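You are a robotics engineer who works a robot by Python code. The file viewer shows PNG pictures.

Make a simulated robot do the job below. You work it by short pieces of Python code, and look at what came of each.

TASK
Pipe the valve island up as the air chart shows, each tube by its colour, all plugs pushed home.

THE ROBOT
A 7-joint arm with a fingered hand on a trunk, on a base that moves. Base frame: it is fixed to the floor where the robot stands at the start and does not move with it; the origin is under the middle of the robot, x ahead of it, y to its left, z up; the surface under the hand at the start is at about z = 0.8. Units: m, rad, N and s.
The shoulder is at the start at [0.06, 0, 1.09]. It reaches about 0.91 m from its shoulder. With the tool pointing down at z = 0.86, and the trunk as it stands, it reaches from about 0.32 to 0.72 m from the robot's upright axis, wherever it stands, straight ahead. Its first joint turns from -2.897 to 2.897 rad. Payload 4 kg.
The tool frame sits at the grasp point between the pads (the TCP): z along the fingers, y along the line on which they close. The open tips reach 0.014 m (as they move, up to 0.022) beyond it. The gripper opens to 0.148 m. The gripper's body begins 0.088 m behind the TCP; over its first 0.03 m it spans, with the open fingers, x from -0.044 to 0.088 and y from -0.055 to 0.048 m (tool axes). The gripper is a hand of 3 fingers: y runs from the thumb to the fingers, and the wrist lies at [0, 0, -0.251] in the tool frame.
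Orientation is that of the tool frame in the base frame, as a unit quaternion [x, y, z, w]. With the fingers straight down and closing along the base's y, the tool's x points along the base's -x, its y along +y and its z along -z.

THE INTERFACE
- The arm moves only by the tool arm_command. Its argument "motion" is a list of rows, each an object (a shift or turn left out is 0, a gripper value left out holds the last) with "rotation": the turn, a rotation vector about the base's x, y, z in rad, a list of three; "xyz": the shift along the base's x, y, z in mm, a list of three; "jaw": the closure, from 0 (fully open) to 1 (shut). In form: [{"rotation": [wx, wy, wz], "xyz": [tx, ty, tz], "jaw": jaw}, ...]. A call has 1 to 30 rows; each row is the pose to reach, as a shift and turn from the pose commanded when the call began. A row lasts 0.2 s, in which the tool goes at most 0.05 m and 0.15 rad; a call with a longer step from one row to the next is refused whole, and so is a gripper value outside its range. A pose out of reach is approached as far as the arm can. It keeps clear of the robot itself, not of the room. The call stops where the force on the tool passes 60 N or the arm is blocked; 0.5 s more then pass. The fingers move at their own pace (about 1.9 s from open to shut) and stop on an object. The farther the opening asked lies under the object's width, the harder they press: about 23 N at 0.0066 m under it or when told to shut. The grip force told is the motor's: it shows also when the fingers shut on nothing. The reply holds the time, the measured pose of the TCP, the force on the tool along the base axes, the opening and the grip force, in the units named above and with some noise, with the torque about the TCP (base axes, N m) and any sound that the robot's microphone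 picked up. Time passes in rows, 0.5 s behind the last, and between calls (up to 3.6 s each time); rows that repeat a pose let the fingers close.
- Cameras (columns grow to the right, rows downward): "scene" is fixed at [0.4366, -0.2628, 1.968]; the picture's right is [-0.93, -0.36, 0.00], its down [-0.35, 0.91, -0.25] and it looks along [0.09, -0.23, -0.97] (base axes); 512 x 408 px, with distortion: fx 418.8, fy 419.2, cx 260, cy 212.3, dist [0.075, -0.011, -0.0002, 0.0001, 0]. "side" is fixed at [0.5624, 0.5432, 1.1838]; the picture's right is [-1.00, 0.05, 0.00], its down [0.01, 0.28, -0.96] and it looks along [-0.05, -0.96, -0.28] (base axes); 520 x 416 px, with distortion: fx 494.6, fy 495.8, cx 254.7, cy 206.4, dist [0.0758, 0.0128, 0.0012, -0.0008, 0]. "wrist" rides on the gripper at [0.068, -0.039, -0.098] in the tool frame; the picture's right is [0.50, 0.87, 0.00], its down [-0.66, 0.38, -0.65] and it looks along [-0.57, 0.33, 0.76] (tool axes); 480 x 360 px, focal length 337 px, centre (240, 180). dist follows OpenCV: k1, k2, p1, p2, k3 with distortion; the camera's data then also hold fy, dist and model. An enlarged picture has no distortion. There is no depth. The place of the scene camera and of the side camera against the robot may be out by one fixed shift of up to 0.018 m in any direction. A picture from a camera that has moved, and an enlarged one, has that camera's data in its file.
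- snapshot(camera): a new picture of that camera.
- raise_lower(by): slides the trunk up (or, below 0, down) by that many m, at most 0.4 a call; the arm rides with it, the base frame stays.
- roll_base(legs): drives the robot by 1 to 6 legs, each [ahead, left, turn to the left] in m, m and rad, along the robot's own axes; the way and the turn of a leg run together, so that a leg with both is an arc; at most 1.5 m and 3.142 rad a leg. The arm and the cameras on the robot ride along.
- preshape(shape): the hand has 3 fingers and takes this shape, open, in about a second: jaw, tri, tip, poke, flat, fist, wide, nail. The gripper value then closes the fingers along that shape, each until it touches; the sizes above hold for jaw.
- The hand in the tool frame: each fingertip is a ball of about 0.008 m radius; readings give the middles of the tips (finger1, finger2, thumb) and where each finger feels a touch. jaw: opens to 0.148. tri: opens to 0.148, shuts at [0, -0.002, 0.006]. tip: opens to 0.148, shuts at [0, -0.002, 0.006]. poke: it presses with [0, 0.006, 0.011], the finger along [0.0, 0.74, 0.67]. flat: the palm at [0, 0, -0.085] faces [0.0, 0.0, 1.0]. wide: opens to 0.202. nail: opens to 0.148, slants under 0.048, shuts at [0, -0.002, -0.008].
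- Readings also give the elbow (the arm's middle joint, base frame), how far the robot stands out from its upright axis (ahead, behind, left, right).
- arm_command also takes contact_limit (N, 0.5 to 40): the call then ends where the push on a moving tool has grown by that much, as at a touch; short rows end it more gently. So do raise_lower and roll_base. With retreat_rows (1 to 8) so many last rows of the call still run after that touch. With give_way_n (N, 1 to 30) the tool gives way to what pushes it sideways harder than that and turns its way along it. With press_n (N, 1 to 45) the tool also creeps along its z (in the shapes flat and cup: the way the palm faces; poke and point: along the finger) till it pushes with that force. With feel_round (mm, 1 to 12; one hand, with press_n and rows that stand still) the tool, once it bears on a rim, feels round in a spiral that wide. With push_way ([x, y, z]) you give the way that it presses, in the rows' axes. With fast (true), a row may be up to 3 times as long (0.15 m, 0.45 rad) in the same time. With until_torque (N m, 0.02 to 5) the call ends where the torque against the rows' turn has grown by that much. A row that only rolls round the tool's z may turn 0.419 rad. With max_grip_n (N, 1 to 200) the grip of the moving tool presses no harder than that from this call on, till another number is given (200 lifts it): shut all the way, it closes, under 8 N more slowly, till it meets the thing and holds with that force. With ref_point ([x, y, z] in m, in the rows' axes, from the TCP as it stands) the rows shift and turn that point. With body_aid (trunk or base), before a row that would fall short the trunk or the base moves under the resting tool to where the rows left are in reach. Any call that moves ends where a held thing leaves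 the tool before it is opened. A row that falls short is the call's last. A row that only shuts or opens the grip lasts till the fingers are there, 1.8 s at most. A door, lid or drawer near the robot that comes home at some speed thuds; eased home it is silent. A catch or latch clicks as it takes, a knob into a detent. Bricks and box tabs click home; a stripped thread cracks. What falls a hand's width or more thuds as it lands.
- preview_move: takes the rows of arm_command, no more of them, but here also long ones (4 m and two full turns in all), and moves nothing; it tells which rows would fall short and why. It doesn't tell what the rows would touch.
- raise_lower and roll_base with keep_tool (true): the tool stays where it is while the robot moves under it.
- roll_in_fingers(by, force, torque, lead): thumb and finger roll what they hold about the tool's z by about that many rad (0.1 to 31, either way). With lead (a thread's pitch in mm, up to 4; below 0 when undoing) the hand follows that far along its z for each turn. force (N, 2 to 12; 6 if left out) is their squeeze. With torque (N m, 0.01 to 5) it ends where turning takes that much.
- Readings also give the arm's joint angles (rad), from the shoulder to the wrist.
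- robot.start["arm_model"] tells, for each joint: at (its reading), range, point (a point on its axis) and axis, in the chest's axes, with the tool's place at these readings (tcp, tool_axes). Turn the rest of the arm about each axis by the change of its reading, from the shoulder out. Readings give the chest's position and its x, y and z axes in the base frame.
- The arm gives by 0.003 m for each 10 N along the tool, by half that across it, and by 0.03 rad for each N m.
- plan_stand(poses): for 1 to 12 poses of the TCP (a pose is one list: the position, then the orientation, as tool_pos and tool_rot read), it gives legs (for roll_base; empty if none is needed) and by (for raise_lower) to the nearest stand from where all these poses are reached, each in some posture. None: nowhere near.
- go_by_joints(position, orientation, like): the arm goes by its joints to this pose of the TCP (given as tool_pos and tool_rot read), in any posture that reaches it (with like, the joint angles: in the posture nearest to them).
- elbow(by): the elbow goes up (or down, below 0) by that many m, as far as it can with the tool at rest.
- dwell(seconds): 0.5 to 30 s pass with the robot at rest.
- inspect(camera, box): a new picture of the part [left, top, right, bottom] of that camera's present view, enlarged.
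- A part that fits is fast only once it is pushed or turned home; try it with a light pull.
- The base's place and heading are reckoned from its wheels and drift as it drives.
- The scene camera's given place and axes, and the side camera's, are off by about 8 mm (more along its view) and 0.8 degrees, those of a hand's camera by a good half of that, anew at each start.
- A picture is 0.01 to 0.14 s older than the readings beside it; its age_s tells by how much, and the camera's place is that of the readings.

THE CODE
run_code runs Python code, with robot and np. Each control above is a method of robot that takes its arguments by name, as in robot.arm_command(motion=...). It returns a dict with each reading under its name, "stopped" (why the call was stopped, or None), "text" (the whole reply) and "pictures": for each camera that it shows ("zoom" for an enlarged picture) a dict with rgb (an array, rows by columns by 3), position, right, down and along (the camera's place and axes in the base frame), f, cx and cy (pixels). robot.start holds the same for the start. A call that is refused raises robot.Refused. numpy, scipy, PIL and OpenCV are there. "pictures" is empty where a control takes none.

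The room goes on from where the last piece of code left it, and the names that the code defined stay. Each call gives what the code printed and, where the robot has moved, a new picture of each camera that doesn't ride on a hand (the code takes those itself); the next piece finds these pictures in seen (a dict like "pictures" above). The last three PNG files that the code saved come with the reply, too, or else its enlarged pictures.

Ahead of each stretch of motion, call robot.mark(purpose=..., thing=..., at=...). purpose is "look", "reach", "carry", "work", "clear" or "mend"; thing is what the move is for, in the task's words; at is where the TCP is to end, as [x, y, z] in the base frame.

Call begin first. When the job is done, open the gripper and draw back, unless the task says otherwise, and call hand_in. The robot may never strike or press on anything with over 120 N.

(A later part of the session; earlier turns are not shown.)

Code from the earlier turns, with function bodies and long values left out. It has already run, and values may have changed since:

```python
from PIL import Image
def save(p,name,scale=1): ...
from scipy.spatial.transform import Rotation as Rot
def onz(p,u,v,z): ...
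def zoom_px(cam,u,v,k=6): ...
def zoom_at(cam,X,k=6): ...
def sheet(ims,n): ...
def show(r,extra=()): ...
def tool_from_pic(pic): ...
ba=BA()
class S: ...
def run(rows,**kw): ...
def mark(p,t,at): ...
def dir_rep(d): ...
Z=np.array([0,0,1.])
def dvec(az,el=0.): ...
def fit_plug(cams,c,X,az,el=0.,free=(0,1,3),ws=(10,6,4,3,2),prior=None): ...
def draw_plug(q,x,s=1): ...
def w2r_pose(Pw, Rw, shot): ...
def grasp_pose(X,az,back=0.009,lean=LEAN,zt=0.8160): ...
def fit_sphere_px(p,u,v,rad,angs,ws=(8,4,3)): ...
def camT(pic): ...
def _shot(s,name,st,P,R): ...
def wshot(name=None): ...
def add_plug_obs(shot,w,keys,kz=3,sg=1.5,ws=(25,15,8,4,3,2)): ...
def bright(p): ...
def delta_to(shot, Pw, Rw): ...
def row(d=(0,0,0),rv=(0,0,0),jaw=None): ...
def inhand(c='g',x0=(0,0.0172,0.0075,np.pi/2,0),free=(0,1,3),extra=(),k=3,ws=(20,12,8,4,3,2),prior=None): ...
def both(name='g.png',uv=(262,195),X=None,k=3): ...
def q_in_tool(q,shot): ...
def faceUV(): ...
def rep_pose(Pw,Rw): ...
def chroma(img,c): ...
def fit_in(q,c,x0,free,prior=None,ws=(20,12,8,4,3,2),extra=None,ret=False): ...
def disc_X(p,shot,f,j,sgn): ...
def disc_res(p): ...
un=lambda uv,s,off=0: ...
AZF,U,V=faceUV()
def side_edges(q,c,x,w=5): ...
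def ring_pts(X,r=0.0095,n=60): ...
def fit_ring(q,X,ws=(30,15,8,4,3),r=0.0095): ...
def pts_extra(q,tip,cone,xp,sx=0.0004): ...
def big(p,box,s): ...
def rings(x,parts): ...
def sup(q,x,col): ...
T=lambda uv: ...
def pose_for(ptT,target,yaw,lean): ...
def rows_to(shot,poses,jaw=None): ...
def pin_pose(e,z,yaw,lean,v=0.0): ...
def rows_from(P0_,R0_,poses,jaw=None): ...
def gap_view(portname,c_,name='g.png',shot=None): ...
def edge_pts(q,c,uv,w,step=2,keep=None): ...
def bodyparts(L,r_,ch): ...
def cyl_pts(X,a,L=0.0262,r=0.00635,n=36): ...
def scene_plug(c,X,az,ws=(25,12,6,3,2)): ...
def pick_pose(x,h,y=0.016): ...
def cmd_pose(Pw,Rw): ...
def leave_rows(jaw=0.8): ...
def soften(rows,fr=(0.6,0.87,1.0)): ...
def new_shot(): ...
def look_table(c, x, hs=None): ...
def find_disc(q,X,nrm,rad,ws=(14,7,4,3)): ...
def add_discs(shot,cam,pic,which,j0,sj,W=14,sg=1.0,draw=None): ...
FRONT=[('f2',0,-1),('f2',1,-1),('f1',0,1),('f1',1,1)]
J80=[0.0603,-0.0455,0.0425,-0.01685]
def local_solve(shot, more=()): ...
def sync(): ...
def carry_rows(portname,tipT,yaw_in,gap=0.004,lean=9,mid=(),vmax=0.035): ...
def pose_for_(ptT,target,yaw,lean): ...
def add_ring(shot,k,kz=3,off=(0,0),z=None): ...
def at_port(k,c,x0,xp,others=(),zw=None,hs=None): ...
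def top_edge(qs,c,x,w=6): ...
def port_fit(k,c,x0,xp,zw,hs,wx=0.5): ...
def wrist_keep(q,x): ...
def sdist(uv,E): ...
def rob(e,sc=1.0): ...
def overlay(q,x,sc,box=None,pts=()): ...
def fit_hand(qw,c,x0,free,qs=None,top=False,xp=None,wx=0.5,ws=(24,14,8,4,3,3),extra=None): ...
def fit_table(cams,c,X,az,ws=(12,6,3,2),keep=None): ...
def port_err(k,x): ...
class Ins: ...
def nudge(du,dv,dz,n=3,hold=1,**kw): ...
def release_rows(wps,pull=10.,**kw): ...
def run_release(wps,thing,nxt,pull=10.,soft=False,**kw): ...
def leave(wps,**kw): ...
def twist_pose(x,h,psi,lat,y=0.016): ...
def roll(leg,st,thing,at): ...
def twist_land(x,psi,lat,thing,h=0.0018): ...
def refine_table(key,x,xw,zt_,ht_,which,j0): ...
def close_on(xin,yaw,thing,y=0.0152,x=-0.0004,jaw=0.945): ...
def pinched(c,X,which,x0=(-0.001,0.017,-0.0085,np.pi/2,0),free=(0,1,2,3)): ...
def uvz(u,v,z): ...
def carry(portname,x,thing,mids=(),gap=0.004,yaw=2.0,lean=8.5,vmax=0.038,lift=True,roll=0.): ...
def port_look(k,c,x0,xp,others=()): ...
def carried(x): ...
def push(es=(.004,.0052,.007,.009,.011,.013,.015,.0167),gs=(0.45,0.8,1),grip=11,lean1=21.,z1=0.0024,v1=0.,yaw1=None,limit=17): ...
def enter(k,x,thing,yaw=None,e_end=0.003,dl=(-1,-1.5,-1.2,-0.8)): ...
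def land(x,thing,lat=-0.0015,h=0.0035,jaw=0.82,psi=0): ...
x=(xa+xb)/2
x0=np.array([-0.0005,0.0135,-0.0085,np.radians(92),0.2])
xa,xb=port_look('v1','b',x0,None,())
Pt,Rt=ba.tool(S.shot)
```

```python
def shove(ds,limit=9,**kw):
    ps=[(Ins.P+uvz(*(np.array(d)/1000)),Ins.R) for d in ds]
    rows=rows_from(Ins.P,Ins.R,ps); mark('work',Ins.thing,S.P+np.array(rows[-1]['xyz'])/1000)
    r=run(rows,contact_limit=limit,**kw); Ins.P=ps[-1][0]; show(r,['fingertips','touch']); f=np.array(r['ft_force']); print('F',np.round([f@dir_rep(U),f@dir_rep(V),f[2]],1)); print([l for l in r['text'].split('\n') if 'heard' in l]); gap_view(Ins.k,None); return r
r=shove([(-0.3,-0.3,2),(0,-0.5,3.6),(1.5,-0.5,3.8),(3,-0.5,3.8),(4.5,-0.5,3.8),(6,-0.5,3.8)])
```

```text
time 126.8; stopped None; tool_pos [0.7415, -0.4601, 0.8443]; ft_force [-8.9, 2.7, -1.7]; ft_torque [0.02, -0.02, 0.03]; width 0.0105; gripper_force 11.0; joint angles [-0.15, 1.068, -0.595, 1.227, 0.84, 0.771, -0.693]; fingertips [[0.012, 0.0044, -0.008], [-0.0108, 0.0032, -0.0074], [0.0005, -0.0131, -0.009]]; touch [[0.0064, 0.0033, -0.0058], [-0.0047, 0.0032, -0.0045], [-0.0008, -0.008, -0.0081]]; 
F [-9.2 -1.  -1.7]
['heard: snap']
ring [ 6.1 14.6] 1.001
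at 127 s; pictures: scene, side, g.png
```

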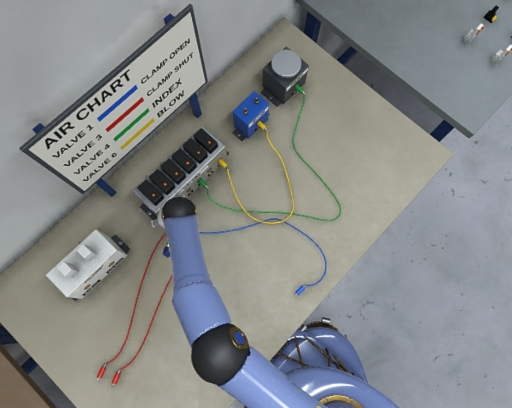

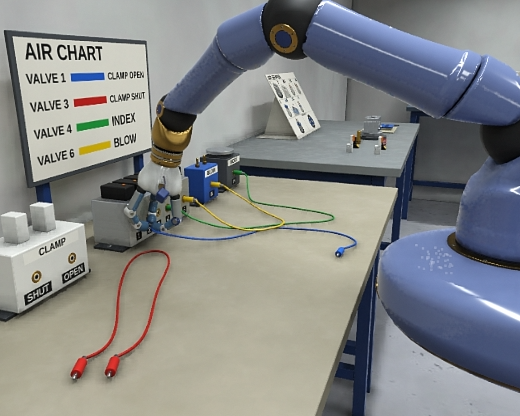

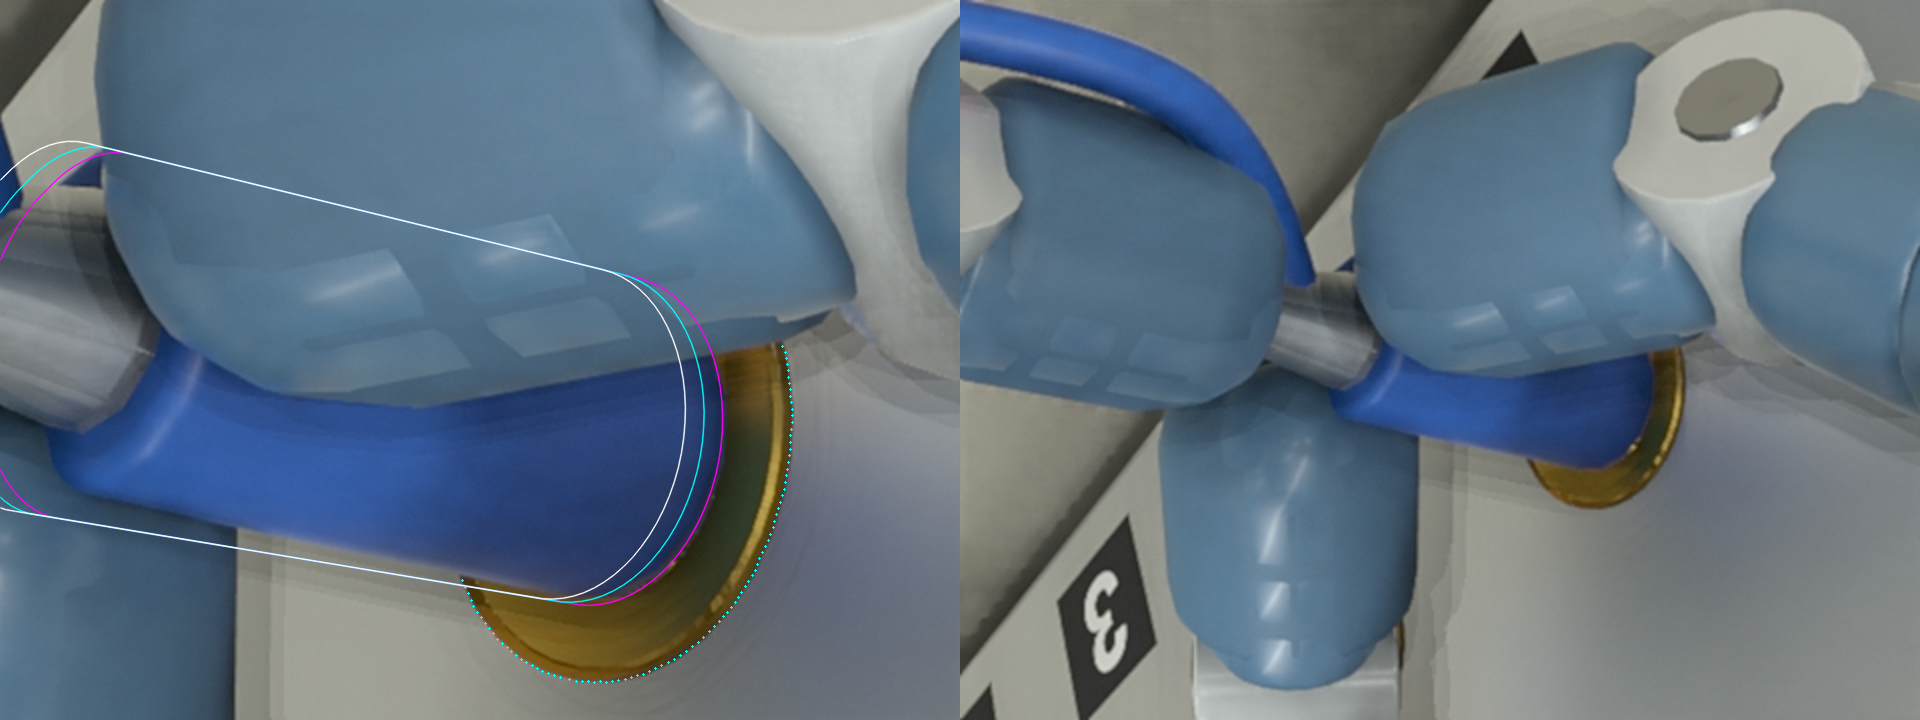

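```python
r=run_release([],'blue tube plug in valve 1',None,pull=6.5)
f=np.array(r['ft_force']); print('F',f@dir_rep(U))
z=zoom_px('scene',300,290,k=6); qz=ba.cam('scene',z); X=onz(qz,256,204,ba.p['zplug'][0])
x,q=scene_plug('b',X,np.radians(60)); qs=ba.cam('side',zoom_at('side',x[:3])); x2=fit_table([q,qs],'b',x[:3],x[3])
Image.fromarray(sheet([draw_plug(q,x2,1.8),draw_plug(qs,x2,1.8)],2)).save('g.png'); print('uv',x2[:3]@U,x2[:3]@V)
```

```text
time 127.5; stopped None; tool_pos [0.7382, -0.4606, 0.8436]; ft_force [0.5, -0.7, -1.7]; ft_torque [0.03, 0.07, 0.01]; width 0.0093; gripper_force 7.0; joint angles [-0.152, 1.052, -0.59, 1.253, 0.843, 0.756, -0.707]; touch [[0.0057, 0.0048, -0.0049], [-0.005, 0.0046, -0.0032], [-0.0002, -0.0049, -0.0086]]; 
ring [19.4 21.4] 1.014
F 0.7340093187329003
plug [ 0.3474 -0.3896  0.8079] moved [-1.9  0.6] az 63.6 res 0.17 151
plug [ 0.3475 -0.3896  0.8079] moved [ 0.  -0.1] az 63.5 res 0.21 251
uv 0.4702554972479088 -0.2267584663661502
at 127 s; pictures: scene, side, gap.png, g.png
```

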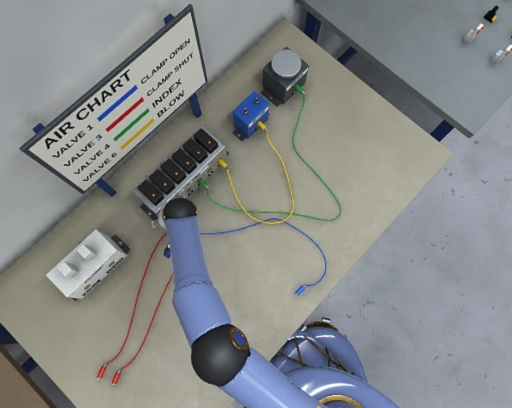

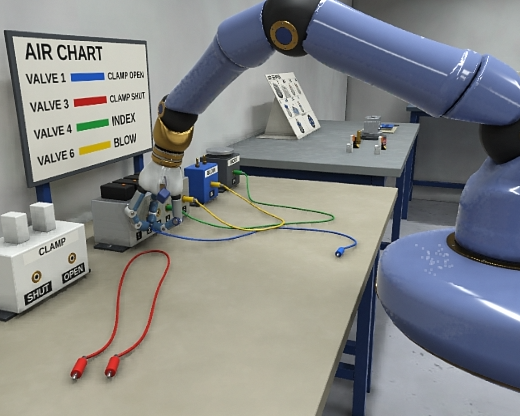

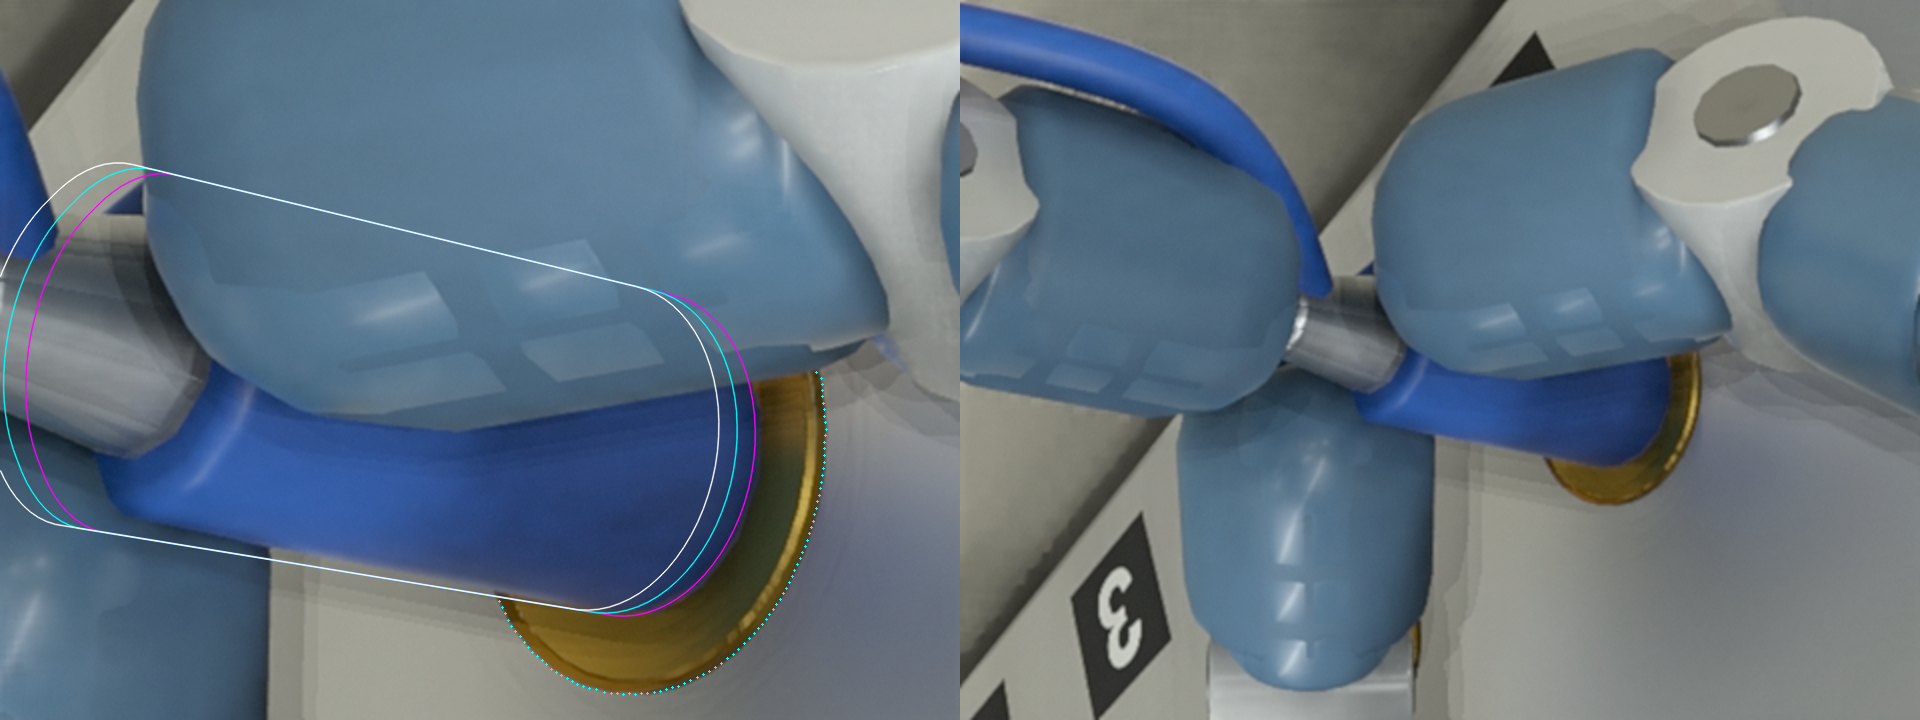

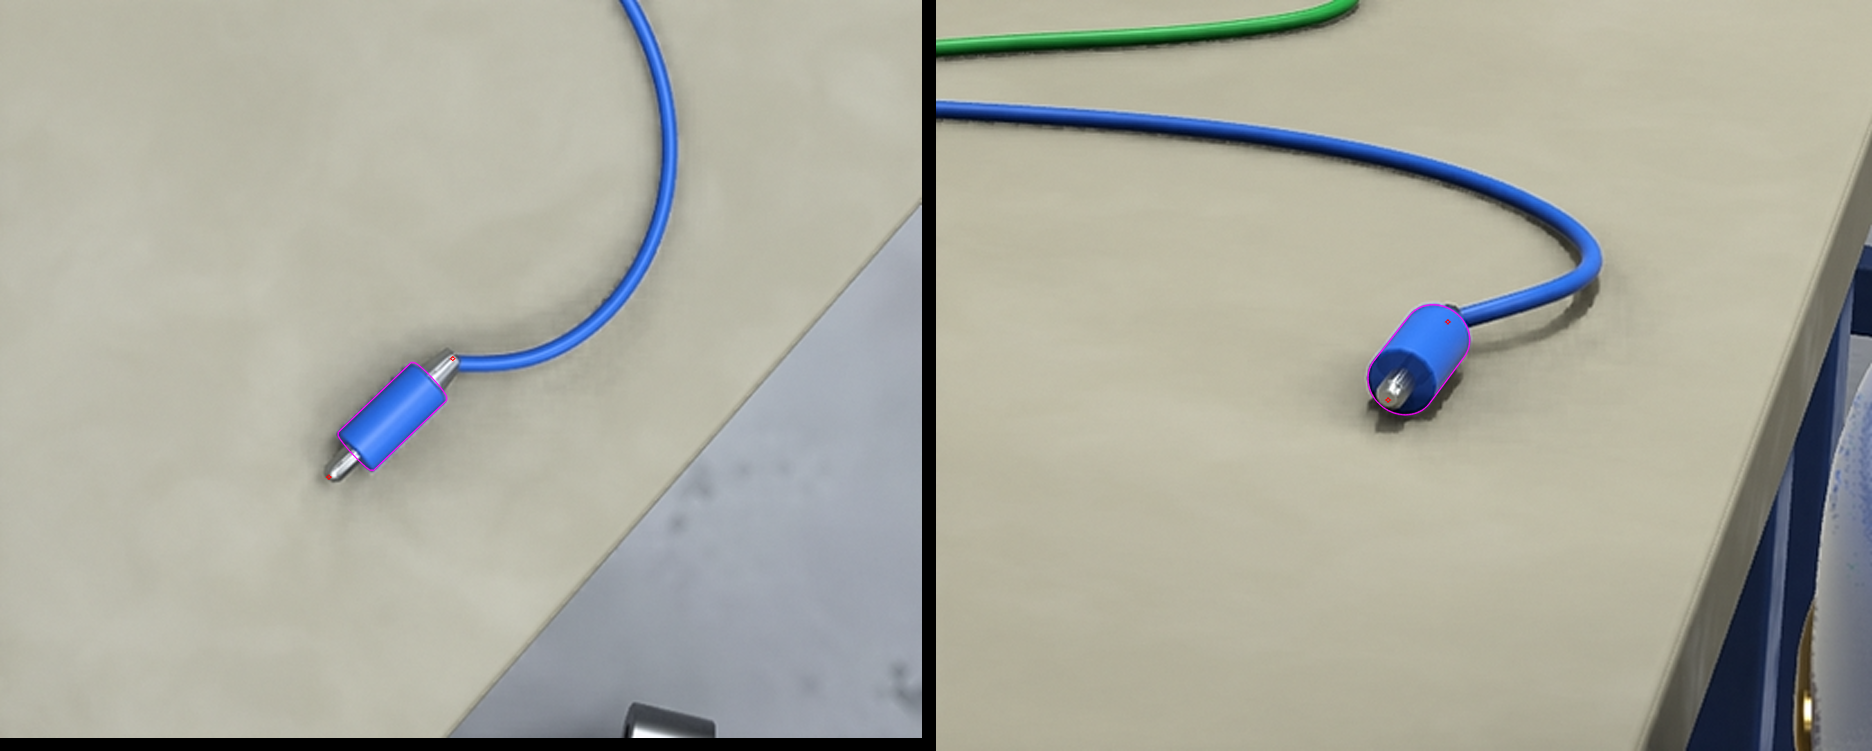

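```python
def sync_mean(n=10):
    T_=[tool_from_pic(wshot()) for _ in range(n)]; Ps=np.array([t[0] for t in T_]); R=Rot.concatenate([t[1] for t in T_]).mean()
    print('sd',Ps.std(0)*1000,'was off',(S.P-Ps.mean(0))*1000,np.degrees((S.R*R.inv()).as_rotvec())); return Ps.mean(0),R
Pm,Rm=sync_mean(); 
x=x2
if np.linalg.norm(S.P-Pm)<0.008: S.P,S.R=Pm-Z*0.0003,Rm
Pe,Re=cmd_pose(*pick_pose(x,0.003)); rv=(Re*S.R.inv()).as_rotvec(); print(np.degrees(rv))
rows=soften(leave([(S.P*0.7+Pe*0.3+Z*0.05,Rot.from_rotvec(rv*0.25)*S.R,0.8),(Pe+Z*0.04,Re,0.8),(Pe,Re,0.8)])); print(len(rows),robot.preview_move(motion=rows)['text'])
```

```text
sd [0. 0. 0.] was off [-2.3649 -0.2334 -1.0382] [-0.0282 -0.0342 -0.0654]
[-6.9029 18.1773 83.1867]
20 every row is in reach
fingertips at the last pose, as now bent (base frame): [[0.335, -0.398, 0.811], [0.356, -0.411, 0.811], [0.338, -0.42, 0.812]]
at 127 s; pictures: scene, side
```

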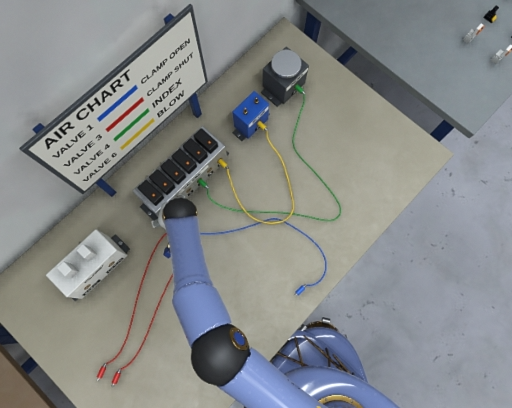

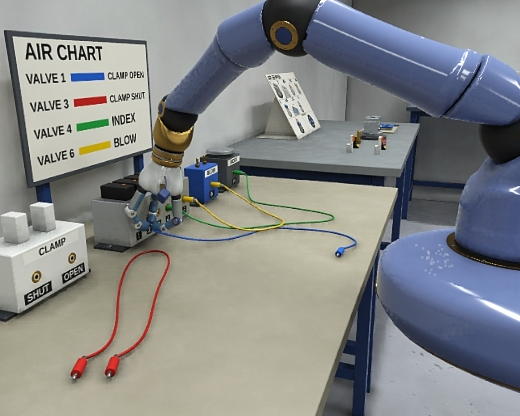

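```python
mark('reach','blue tube, second plug',Pe)
r=run(rows); show(r,['touch','fingertips'])
xw,zt_,ht_=look_table('b',x)
xin,yaw=refine_table('b2_132',x,xw,zt_,ht_,FRONT,J80)
hs=zoom_at('side',ba.pt('v3')-U*0.015,k=4); save(hs,'a.png',2)
```

```text
time 132.5; stopped None; tool_pos [0.3456, -0.411, 0.8019]; ft_force [-0.4, -0.2, 0.0]; ft_torque [-0.01, 0.05, -0.02]; width 0.03; gripper_force 0.1; joint angles [0.428, 0.583, -0.26, 2.295, 0.476, 0.316, -2.602]; touch None; fingertips [[0.0197, 0.0116, -0.0078], [-0.02, 0.0109, -0.0086], [0.0004, -0.0235, -0.0077]]; 
plug [ 0.3465 -0.3891  0.8079] moved [-1.   0.5] az 62.7 res 0.33 264
tool [ 0.3386 -0.4038  0.801 ] in tool [-0.4829 16.6375 -6.9535] 90.81075691500607
 disc side f2 0 [114.6 130.2] [-5.5 -3.9] 1.01 60
 disc side f2 1 [161.9 209.9] [-7.6 -2.2] 1.01 60
 disc side f1 0 [407.6 171. ] [ 0.9 -2.4] 1.04 52
 disc side f1 1 [363.6 240.2] [ 1.5 -0.1] 1.03 57
 disc wrist f1 1 [359.9 137.8] [ 5.1 -2.3] 1.03 60
solve (np.float64(3.318307280248491), 24) n [ 0.64 -0.54  0.44 -0.16 -0.64 -0.16] sd [0.2  0.43 0.33] [-0.  -0.1  0.7 -0.6  0.5 -0.1 -0.3 -0.1  0.1  0.1  1.2 -0.6  1.6 -0.   0.1  0.4  0.8  0.5 -0.3 -0.2 -0.2 -0.3  0.4 -0.1]
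[ 0.3392 -0.4043  0.8014] [-0.821  16.9025 -6.5165] 0.8014699404046741 [ 0.0615 -0.0461  0.0441 -0.0169]
at 133 s; pictures: scene, side, g.png, a.png
```

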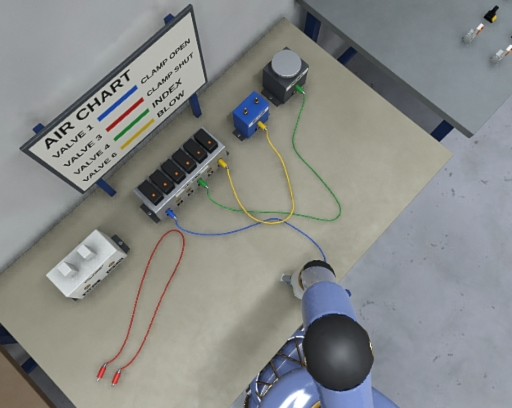

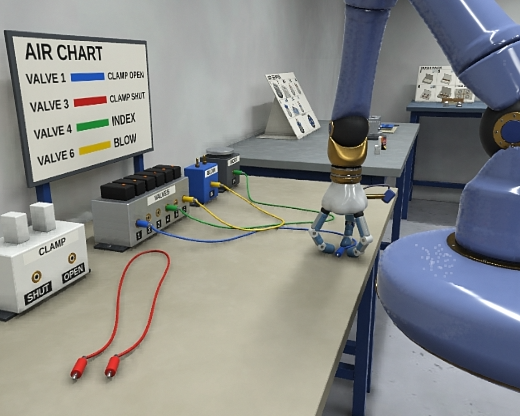

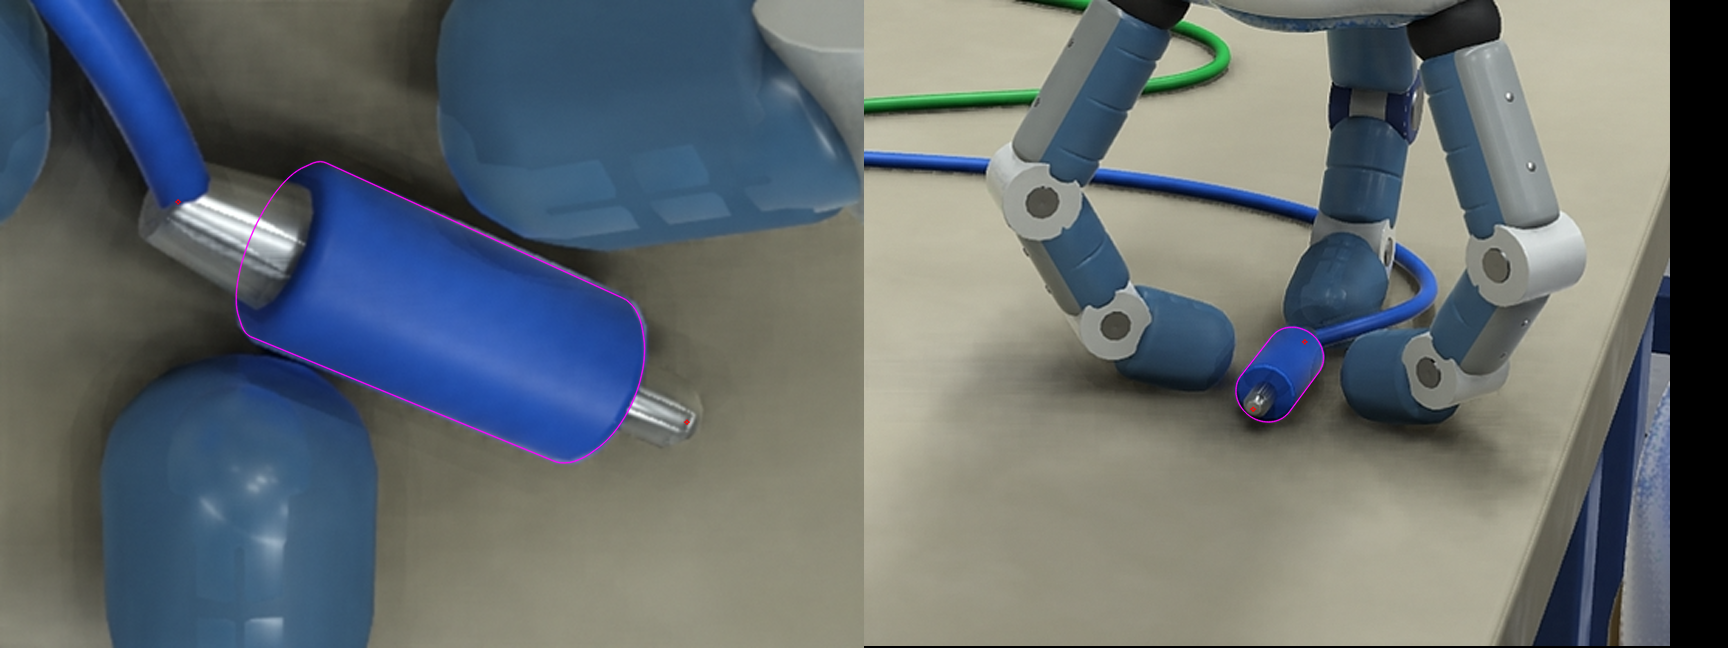

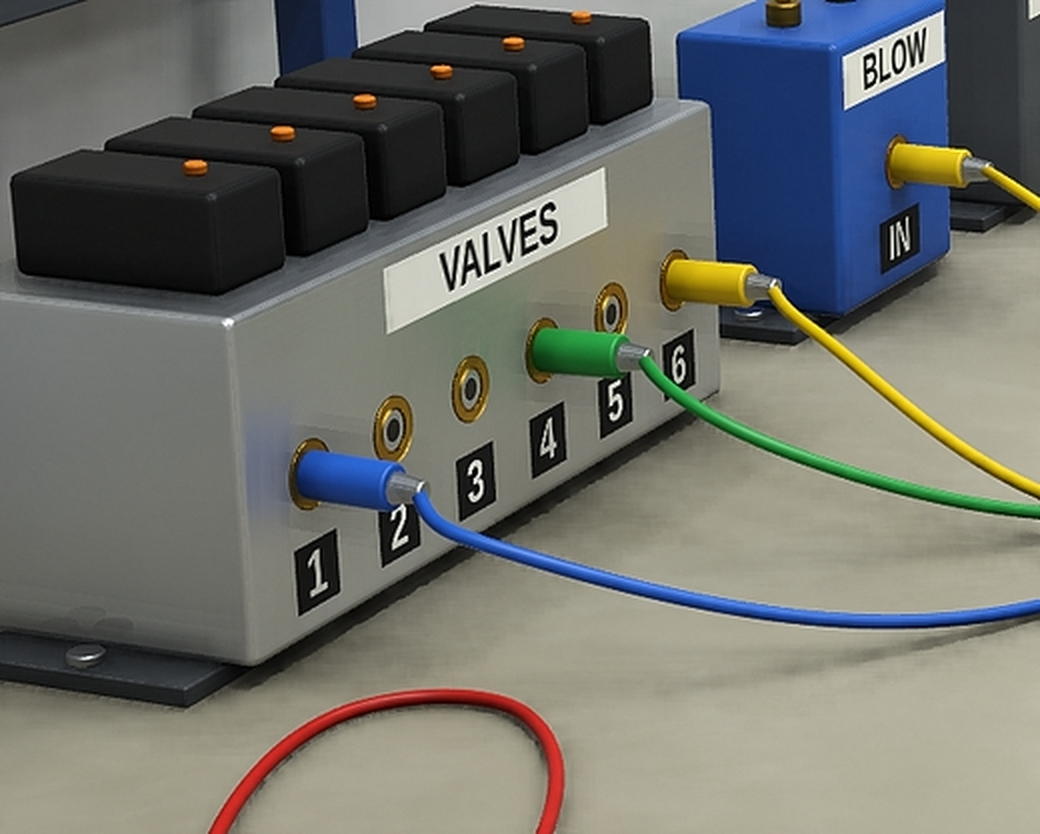

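```python
r=close_on(xin,0.,'blue tube, second plug')
xJ=pinched('b',x[:3]+Z*0.015,FRONT,free=(0,1,2,3)); sync(); print(S.P,r['tool_pos'])
```

```text
time 134.3; stopped None; tool_pos [0.3452, -0.4084, 0.7995]; ft_force [0.0, 1.3, 1.3]; ft_torque [0.0, -0.04, -0.02]; width 0.013; gripper_force 3.8; joint angles [0.429, 0.588, -0.255, 2.297, 0.48, 0.309, -2.602]; fingertips [[0.0117, 0.0073, -0.0079], [-0.0114, 0.0061, -0.0078], [0.0006, -0.013, -0.0079]]; touch [[0.007, 0.0072, -0.0067], [-0.008, 0.0054, -0.0062], [0.0003, -0.014, -0.0015]]; mean force [-0.1, 0.29, 1.47]; 
 disc side f2 0 [131.6 144.7] [-0.8  0.6] 1.01 60
 disc side f2 1 [186.5 219. ] [-0.7  0.5] 1.01 60
 disc side f1 0 [390.5 181.4] [-2.9  0.7] 1.03 53
 disc side f1 1 [341.8 242.7] [-3.3  0.7] 1.02 59
 disc wrist f1 0 [445.  184.7] [-3.6  1. ] 1.01 52
 disc wrist f1 1 [328.5 148.9] [-2.7  1.1] 1.01 58
solve (np.float64(1.6506832749956377), 22) n [ 0.69  0.1  -0.19 -0.2  -0.29 -0.02] sd [0.26 0.83 0.4 ] [ 0.8  0.1 -0.2 -0.1 -0.1 -0.  -0.6  0.1 -0.6  0.1  0.5  0.3  0.5  0.2 -0.5 -0.2 -0.2 -0.4  0.5 -0.3  0.6 -0.4]
[ 0.3401 -0.4027  0.7997] bench plug z in tool -0.008275262470026412
in hand [-0.71 17.54 -8.5 ] [91.2  0. ] res 0.14 [138] tip [-1.19 39.53 -8.5 ] pinch [-0.52  8.54 -8.5 ]
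in hand [-0.63 17.45 -8.59] [91.3  0. ] res 0.25 [138, 120] tip [-1.12 39.45 -8.59] pinch [-0.42  8.46 -8.59]
[ 0.3456 -0.4074  0.7997] [0.3452, -0.4084, 0.7995]
at 134 s; pictures: scene, side, g.png
```

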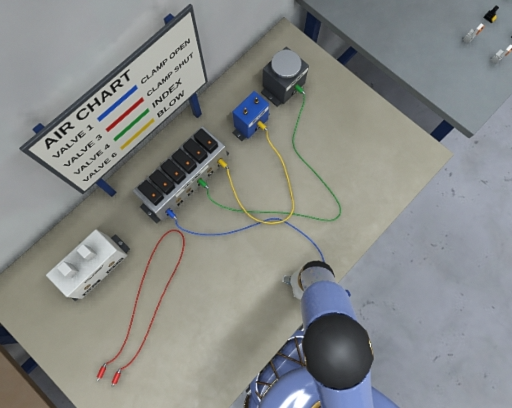

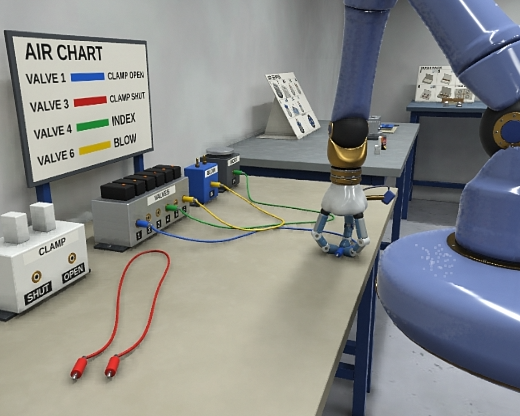

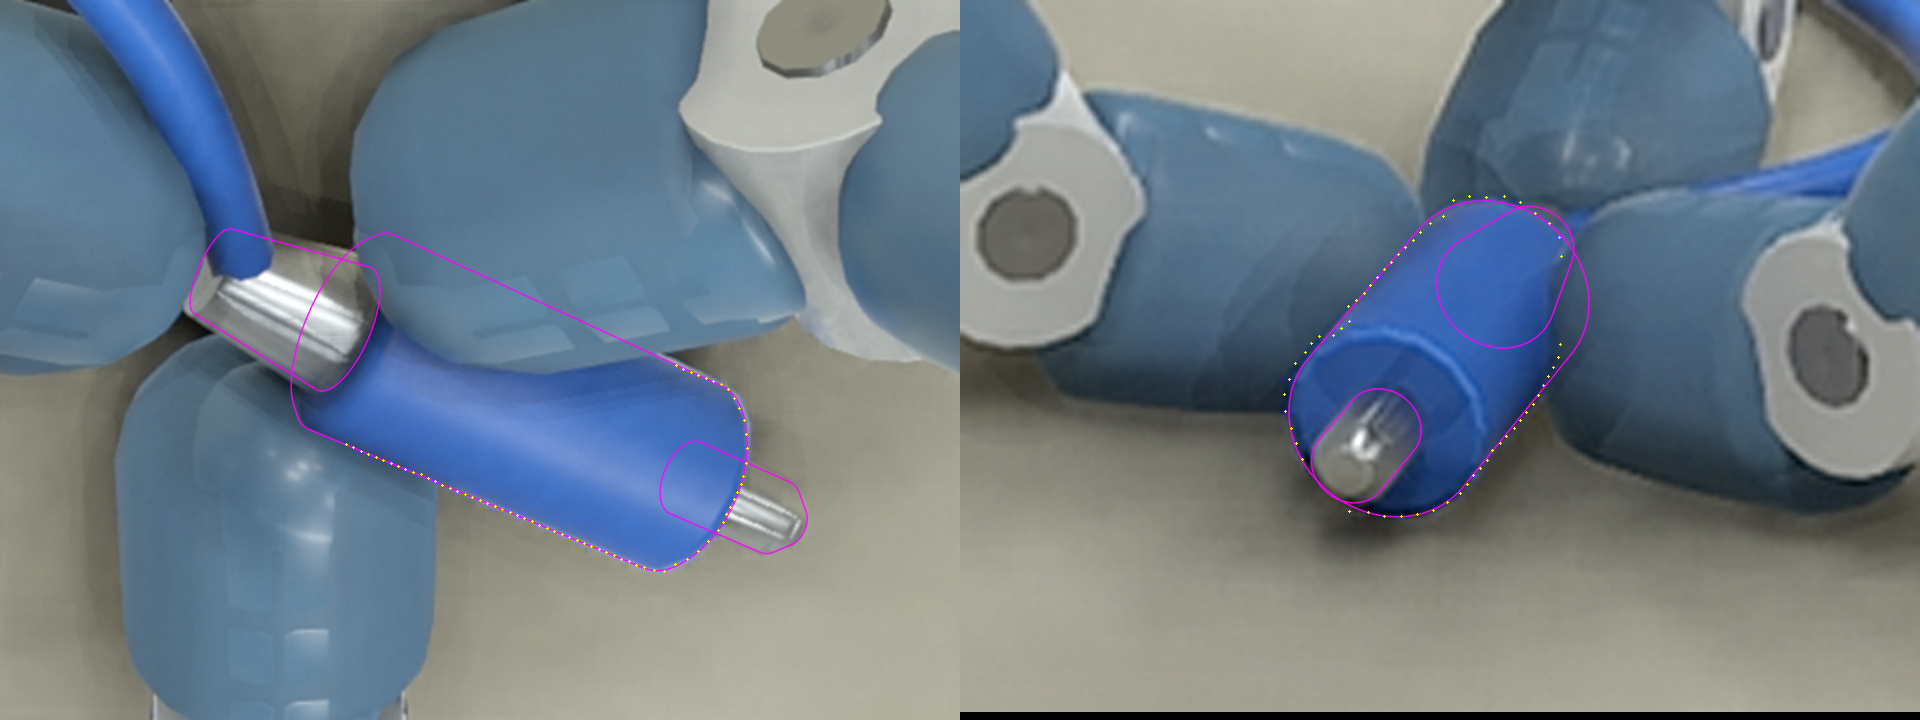

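```python
xc=xJ.copy(); xc[:3]+=[-0.0002,0,0.0006]
r=carry('open',xc,'blue tube plug to CLAMP OPEN',mids=[(uvz(0.60,-0.10,0.865),0.45),(uvz(0.74,0.04,0.865),0.9)],gap=0.006,yaw=1.5,lift=False)
xa,xb=port_look('open','b',xc,-0.0002,())
```

```text
19 every row is in reach
time 135.2; stopped stopped in row 3: the held thing left the tool; the commanded pose is now the measured one; tool_pos [0.3453, -0.4097, 0.8077]; ft_force [-0.4, 0.6, -0.3]; ft_torque [0.01, -0.01, 0.01]; width 0.013; gripper_force 3.4; joint angles [0.421, 0.564, -0.269, 2.3, 0.461, 0.328, -2.58]; fingertips [[0.0117, 0.0073, -0.0079], [-0.0114, 0.0061, -0.0078], [0.0006, -0.013, -0.0079]]; touch [[0.006, 0.0057, -0.0083], [-0.0065, 0.0056, -0.0067], None]; 
 disc wrist f1 0 [444.1 184.5] [-4.5  0.9] 1.01 52
 disc wrist f1 1 [327.4 149. ] [-3.8  1.2] 1.01 58
solve (np.float64(0.6247353333852788), 14) n [ 0.  0.  0. -0.  0.  0.] sd [2. 2. 2.] [ 0.   0.   0.  -0.   0.   0.  -0.7  0.1 -0.9  0.1  0.1 -0.   0.2 -0. ]
solve (np.float64(0.6247353333852725), 14) n [ 0.  0.  0.  0. -0. -0.] sd [2. 2. 2.] [ 0.   0.   0.   0.  -0.  -0.  -0.7  0.1 -0.9  0.1  0.1 -0.   0.2 -0. ]
in hand [-0.75 17.51 -8.09] [93.4  4.2] res 0.1 [130] tip [-2.05 39.41 -6.46] pinch [-0.21  8.55 -8.75]
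   port - tip [405.1 270.8  38.4] yaw,pitch [56.6 -4.3]
in hand [-0.75 17.51 -8.09] [93.4  4.2] res 0.1 [130, 0] tip [-2.05 39.41 -6.46] pinch [-0.21  8.55 -8.75]
   port - tip [405.1 270.8  38.4] yaw,pitch [56.6 -4.3]
at 137 s; pictures: scene, side, wF.png, g.png
```

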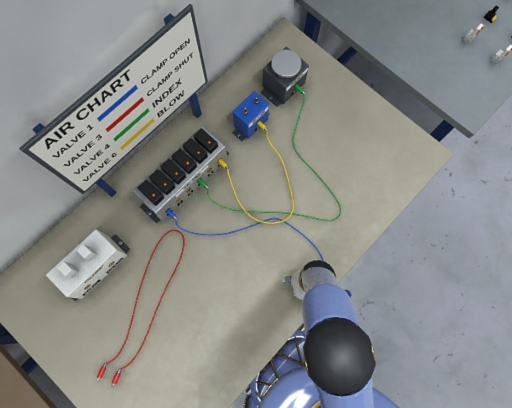

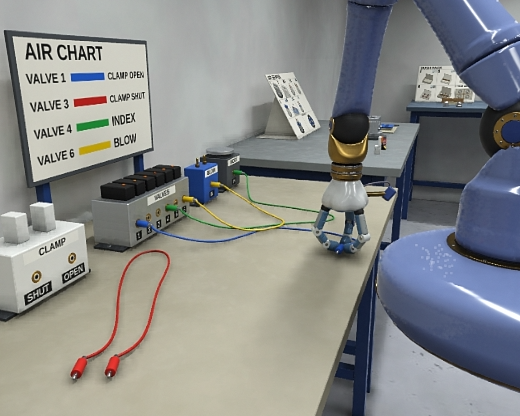

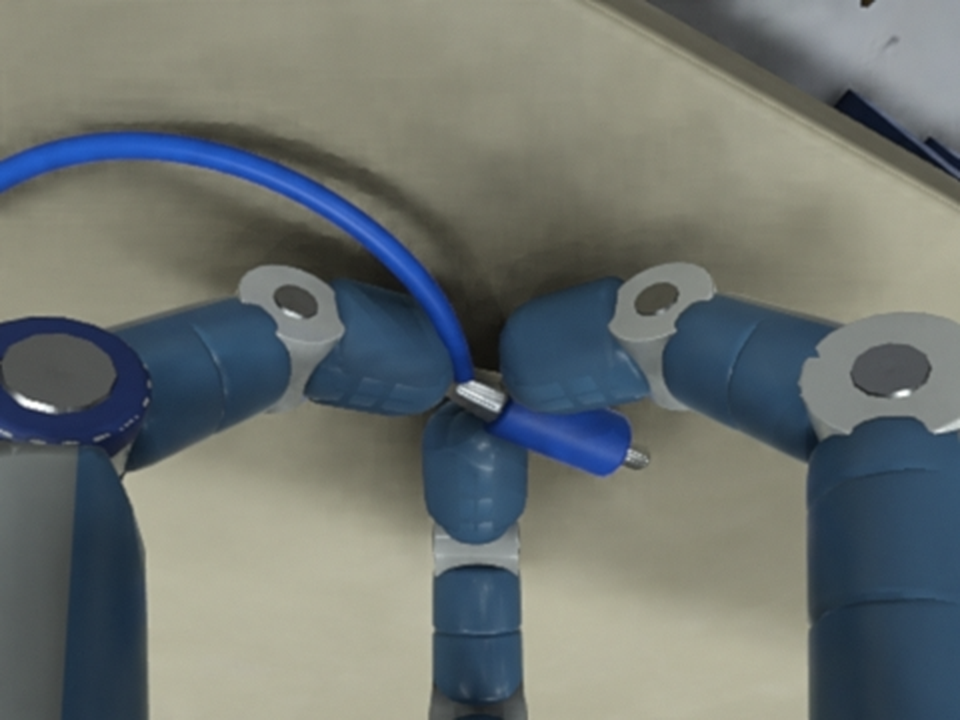

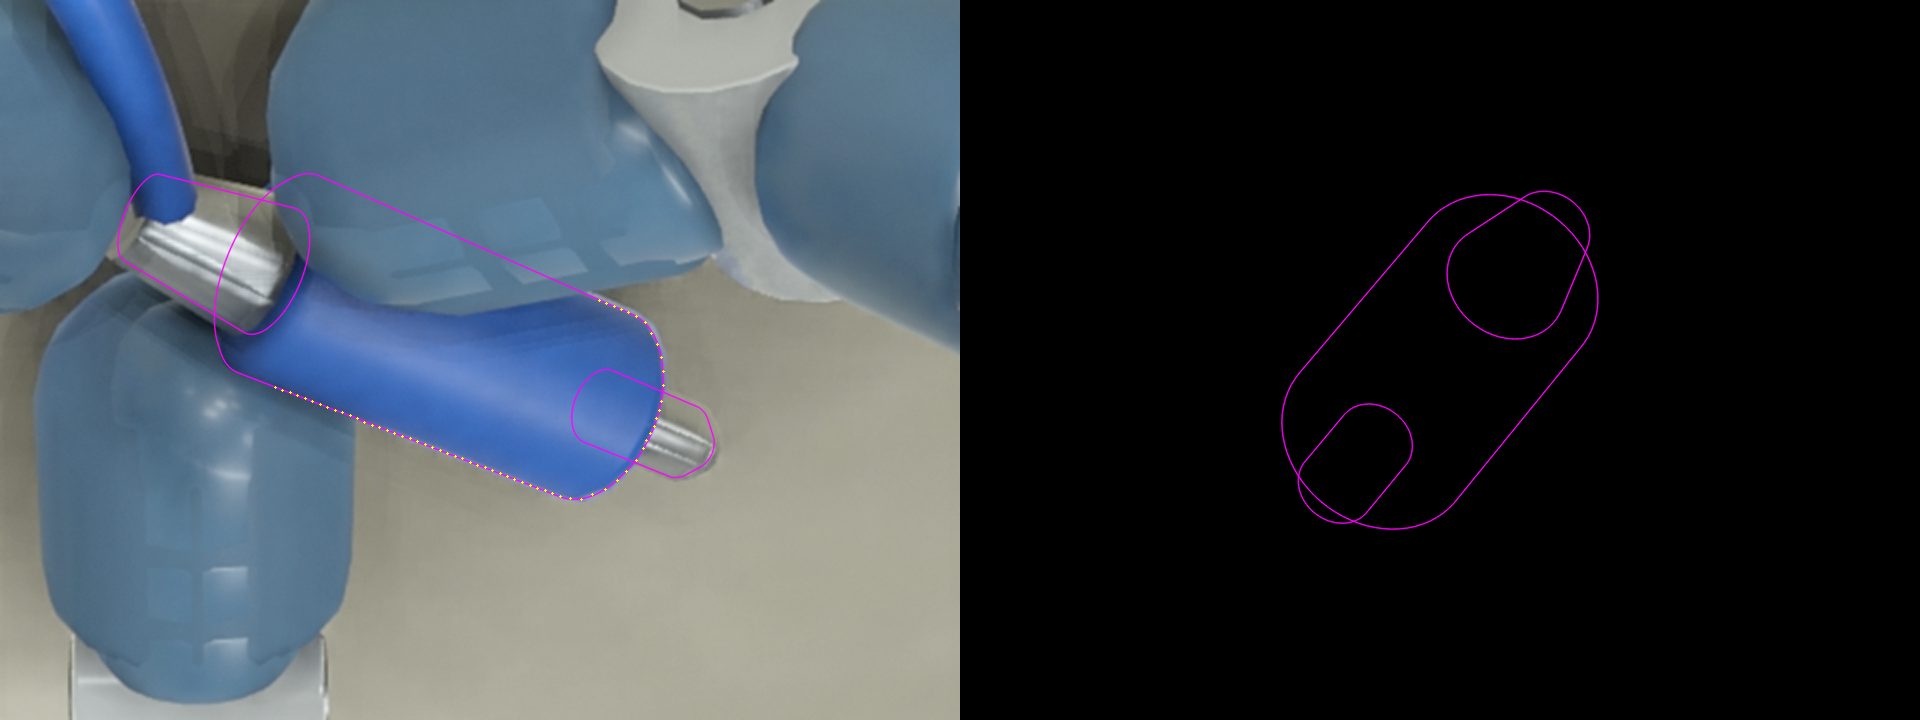

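```python
xJ=pinched('b',x[:3]+Z*0.02,FRONT,x0=xa,free=(0,1,2,3,4)); sync()
xc=xJ.copy(); xc[:3]+=[-0.0002,0,0.0008]; xc[4]+=0.03
r=carry('open',xc,'blue tube plug to CLAMP OPEN',mids=[(uvz(0.60,-0.10,0.865),0.45),(uvz(0.74,0.04,0.865),0.9)],gap=0.006,yaw=2.5,lift=False)
if not r['stopped']: xa,xb=port_look('open','b',xc,-0.0002,())
```

```text
disc side f2 0 [128.2 133.5] [-1.5 -1. ] 1.01 60
 disc side f2 1 [182.7 208.6] [-1.9 -0.8] 1.01 60
 disc side f1 0 [386.7 170.3] [-4.3 -0.9] 1.03 52
 disc side f1 1 [337.7 231.9] [-4.9 -1.1] 1.02 59
 disc wrist f1 0 [444.1 184.6] [-4.6  0.9] 1.01 52
 disc wrist f1 1 [327.4 148.9] [-3.8  1.2] 1.01 58
solve (np.float64(3.0086366779241613), 22) n [ 1.08 -0.12  0.32 -0.09 -0.32  0.04] sd [0.26 0.83 0.4 ] [ 1.2 -0.1  0.4 -0.  -0.2  0.  -0.7  0.2 -0.8  0.1  0.4  0.4  0.9  0.1 -0.7 -0.2 -0.2 -0.1  0.6 -0.2  1.1 -0.4]
[ 0.3394 -0.4032  0.8074] bench plug z in tool -0.0005782306426350692
in hand [-0.62 17.35 -8.09] [93.2  4.2] res 0.12 [128] tip [-1.84 39.25 -6.46] pinch [-0.13  8.38 -8.75]
in hand [-0.84 17.49 -7.84] [92.5  3.6] res 0.2 [130, 124] tip [-1.8  39.43 -6.47] pinch [-0.45  8.51 -8.4 ]
19 every row is in reach
time 149.6; stopped None; tool_pos [0.8027, -0.264, 0.8414]; ft_force [0.0, -0.7, -1.1]; ft_torque [-0.01, 0.04, 0.03]; width 0.0129; gripper_force 3.4; joint angles [-0.501, 1.136, -0.677, 1.1, 0.726, 0.97, -0.234]; fingertips [[0.0116, 0.006, -0.009], [-0.0114, 0.0061, -0.0078], [0.0006, -0.013, -0.0079]]; touch [[0.0053, 0.0057, -0.0074], [-0.0076, 0.0061, -0.0068], None]; 
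 disc side f1 0 [140.1 187.5] [11.3 -2.2] 1.02 60
 disc side f1 1 [210.6 266. ] [11.8 -2.5] 1.02 59
 disc wrist f1 0 [443.9 184.5] [-4.8  0.8] 1.01 60
 disc wrist f1 1 [327.3 148.9] [-3.9  1.2] 1.01 60
solve (np.float64(1.1837792311266329), 18) n [-1.86 -0.73  0.3   0.15 -0.28  0.19] sd [0.69 1.81 0.8 ] [-0.9 -0.4  0.2  0.  -0.1  0.  -0.7  0.2 -0.9  0.2 -0.1  0.  -0.   0.   0.1  0.   0.2  0. ]
 ring open [-4.5  3.3] 0.992 83
solve (np.float64(2.023679144374695), 20) n [-2.17  0.85  0.95 -0.15 -1.27  2.89] sd [0.51 0.94 0.61] [ 0.3 -0.  -1.1  0.4  0.5 -0.  -0.3  0.7 -0.7  0.2 -1.   0.1 -0.4 -0.  -0.3  0.  -0.1  0.1 -0.1  0.2]
in hand [-0.95 17.46 -7.77] [94.9  7. ] res 0.26 [128] tip [-2.81 39.22 -5.11] pinch [-0.18  8.56 -8.86]
   port - tip [ 6.  -2.   0.4] yaw,pitch [-2.2  1.6]
in hand [-1.18 17.69 -7.49] [94.8  6.8] res 0.26 [125, 80] tip [-3.01 39.45 -4.87] pinch [-0.43  8.78 -8.56]
   port - tip [ 5.7 -1.9  0.6] yaw,pitch [-2.1  1.7]
at 150 s; pictures: scene, side, wF.png, g.png
```

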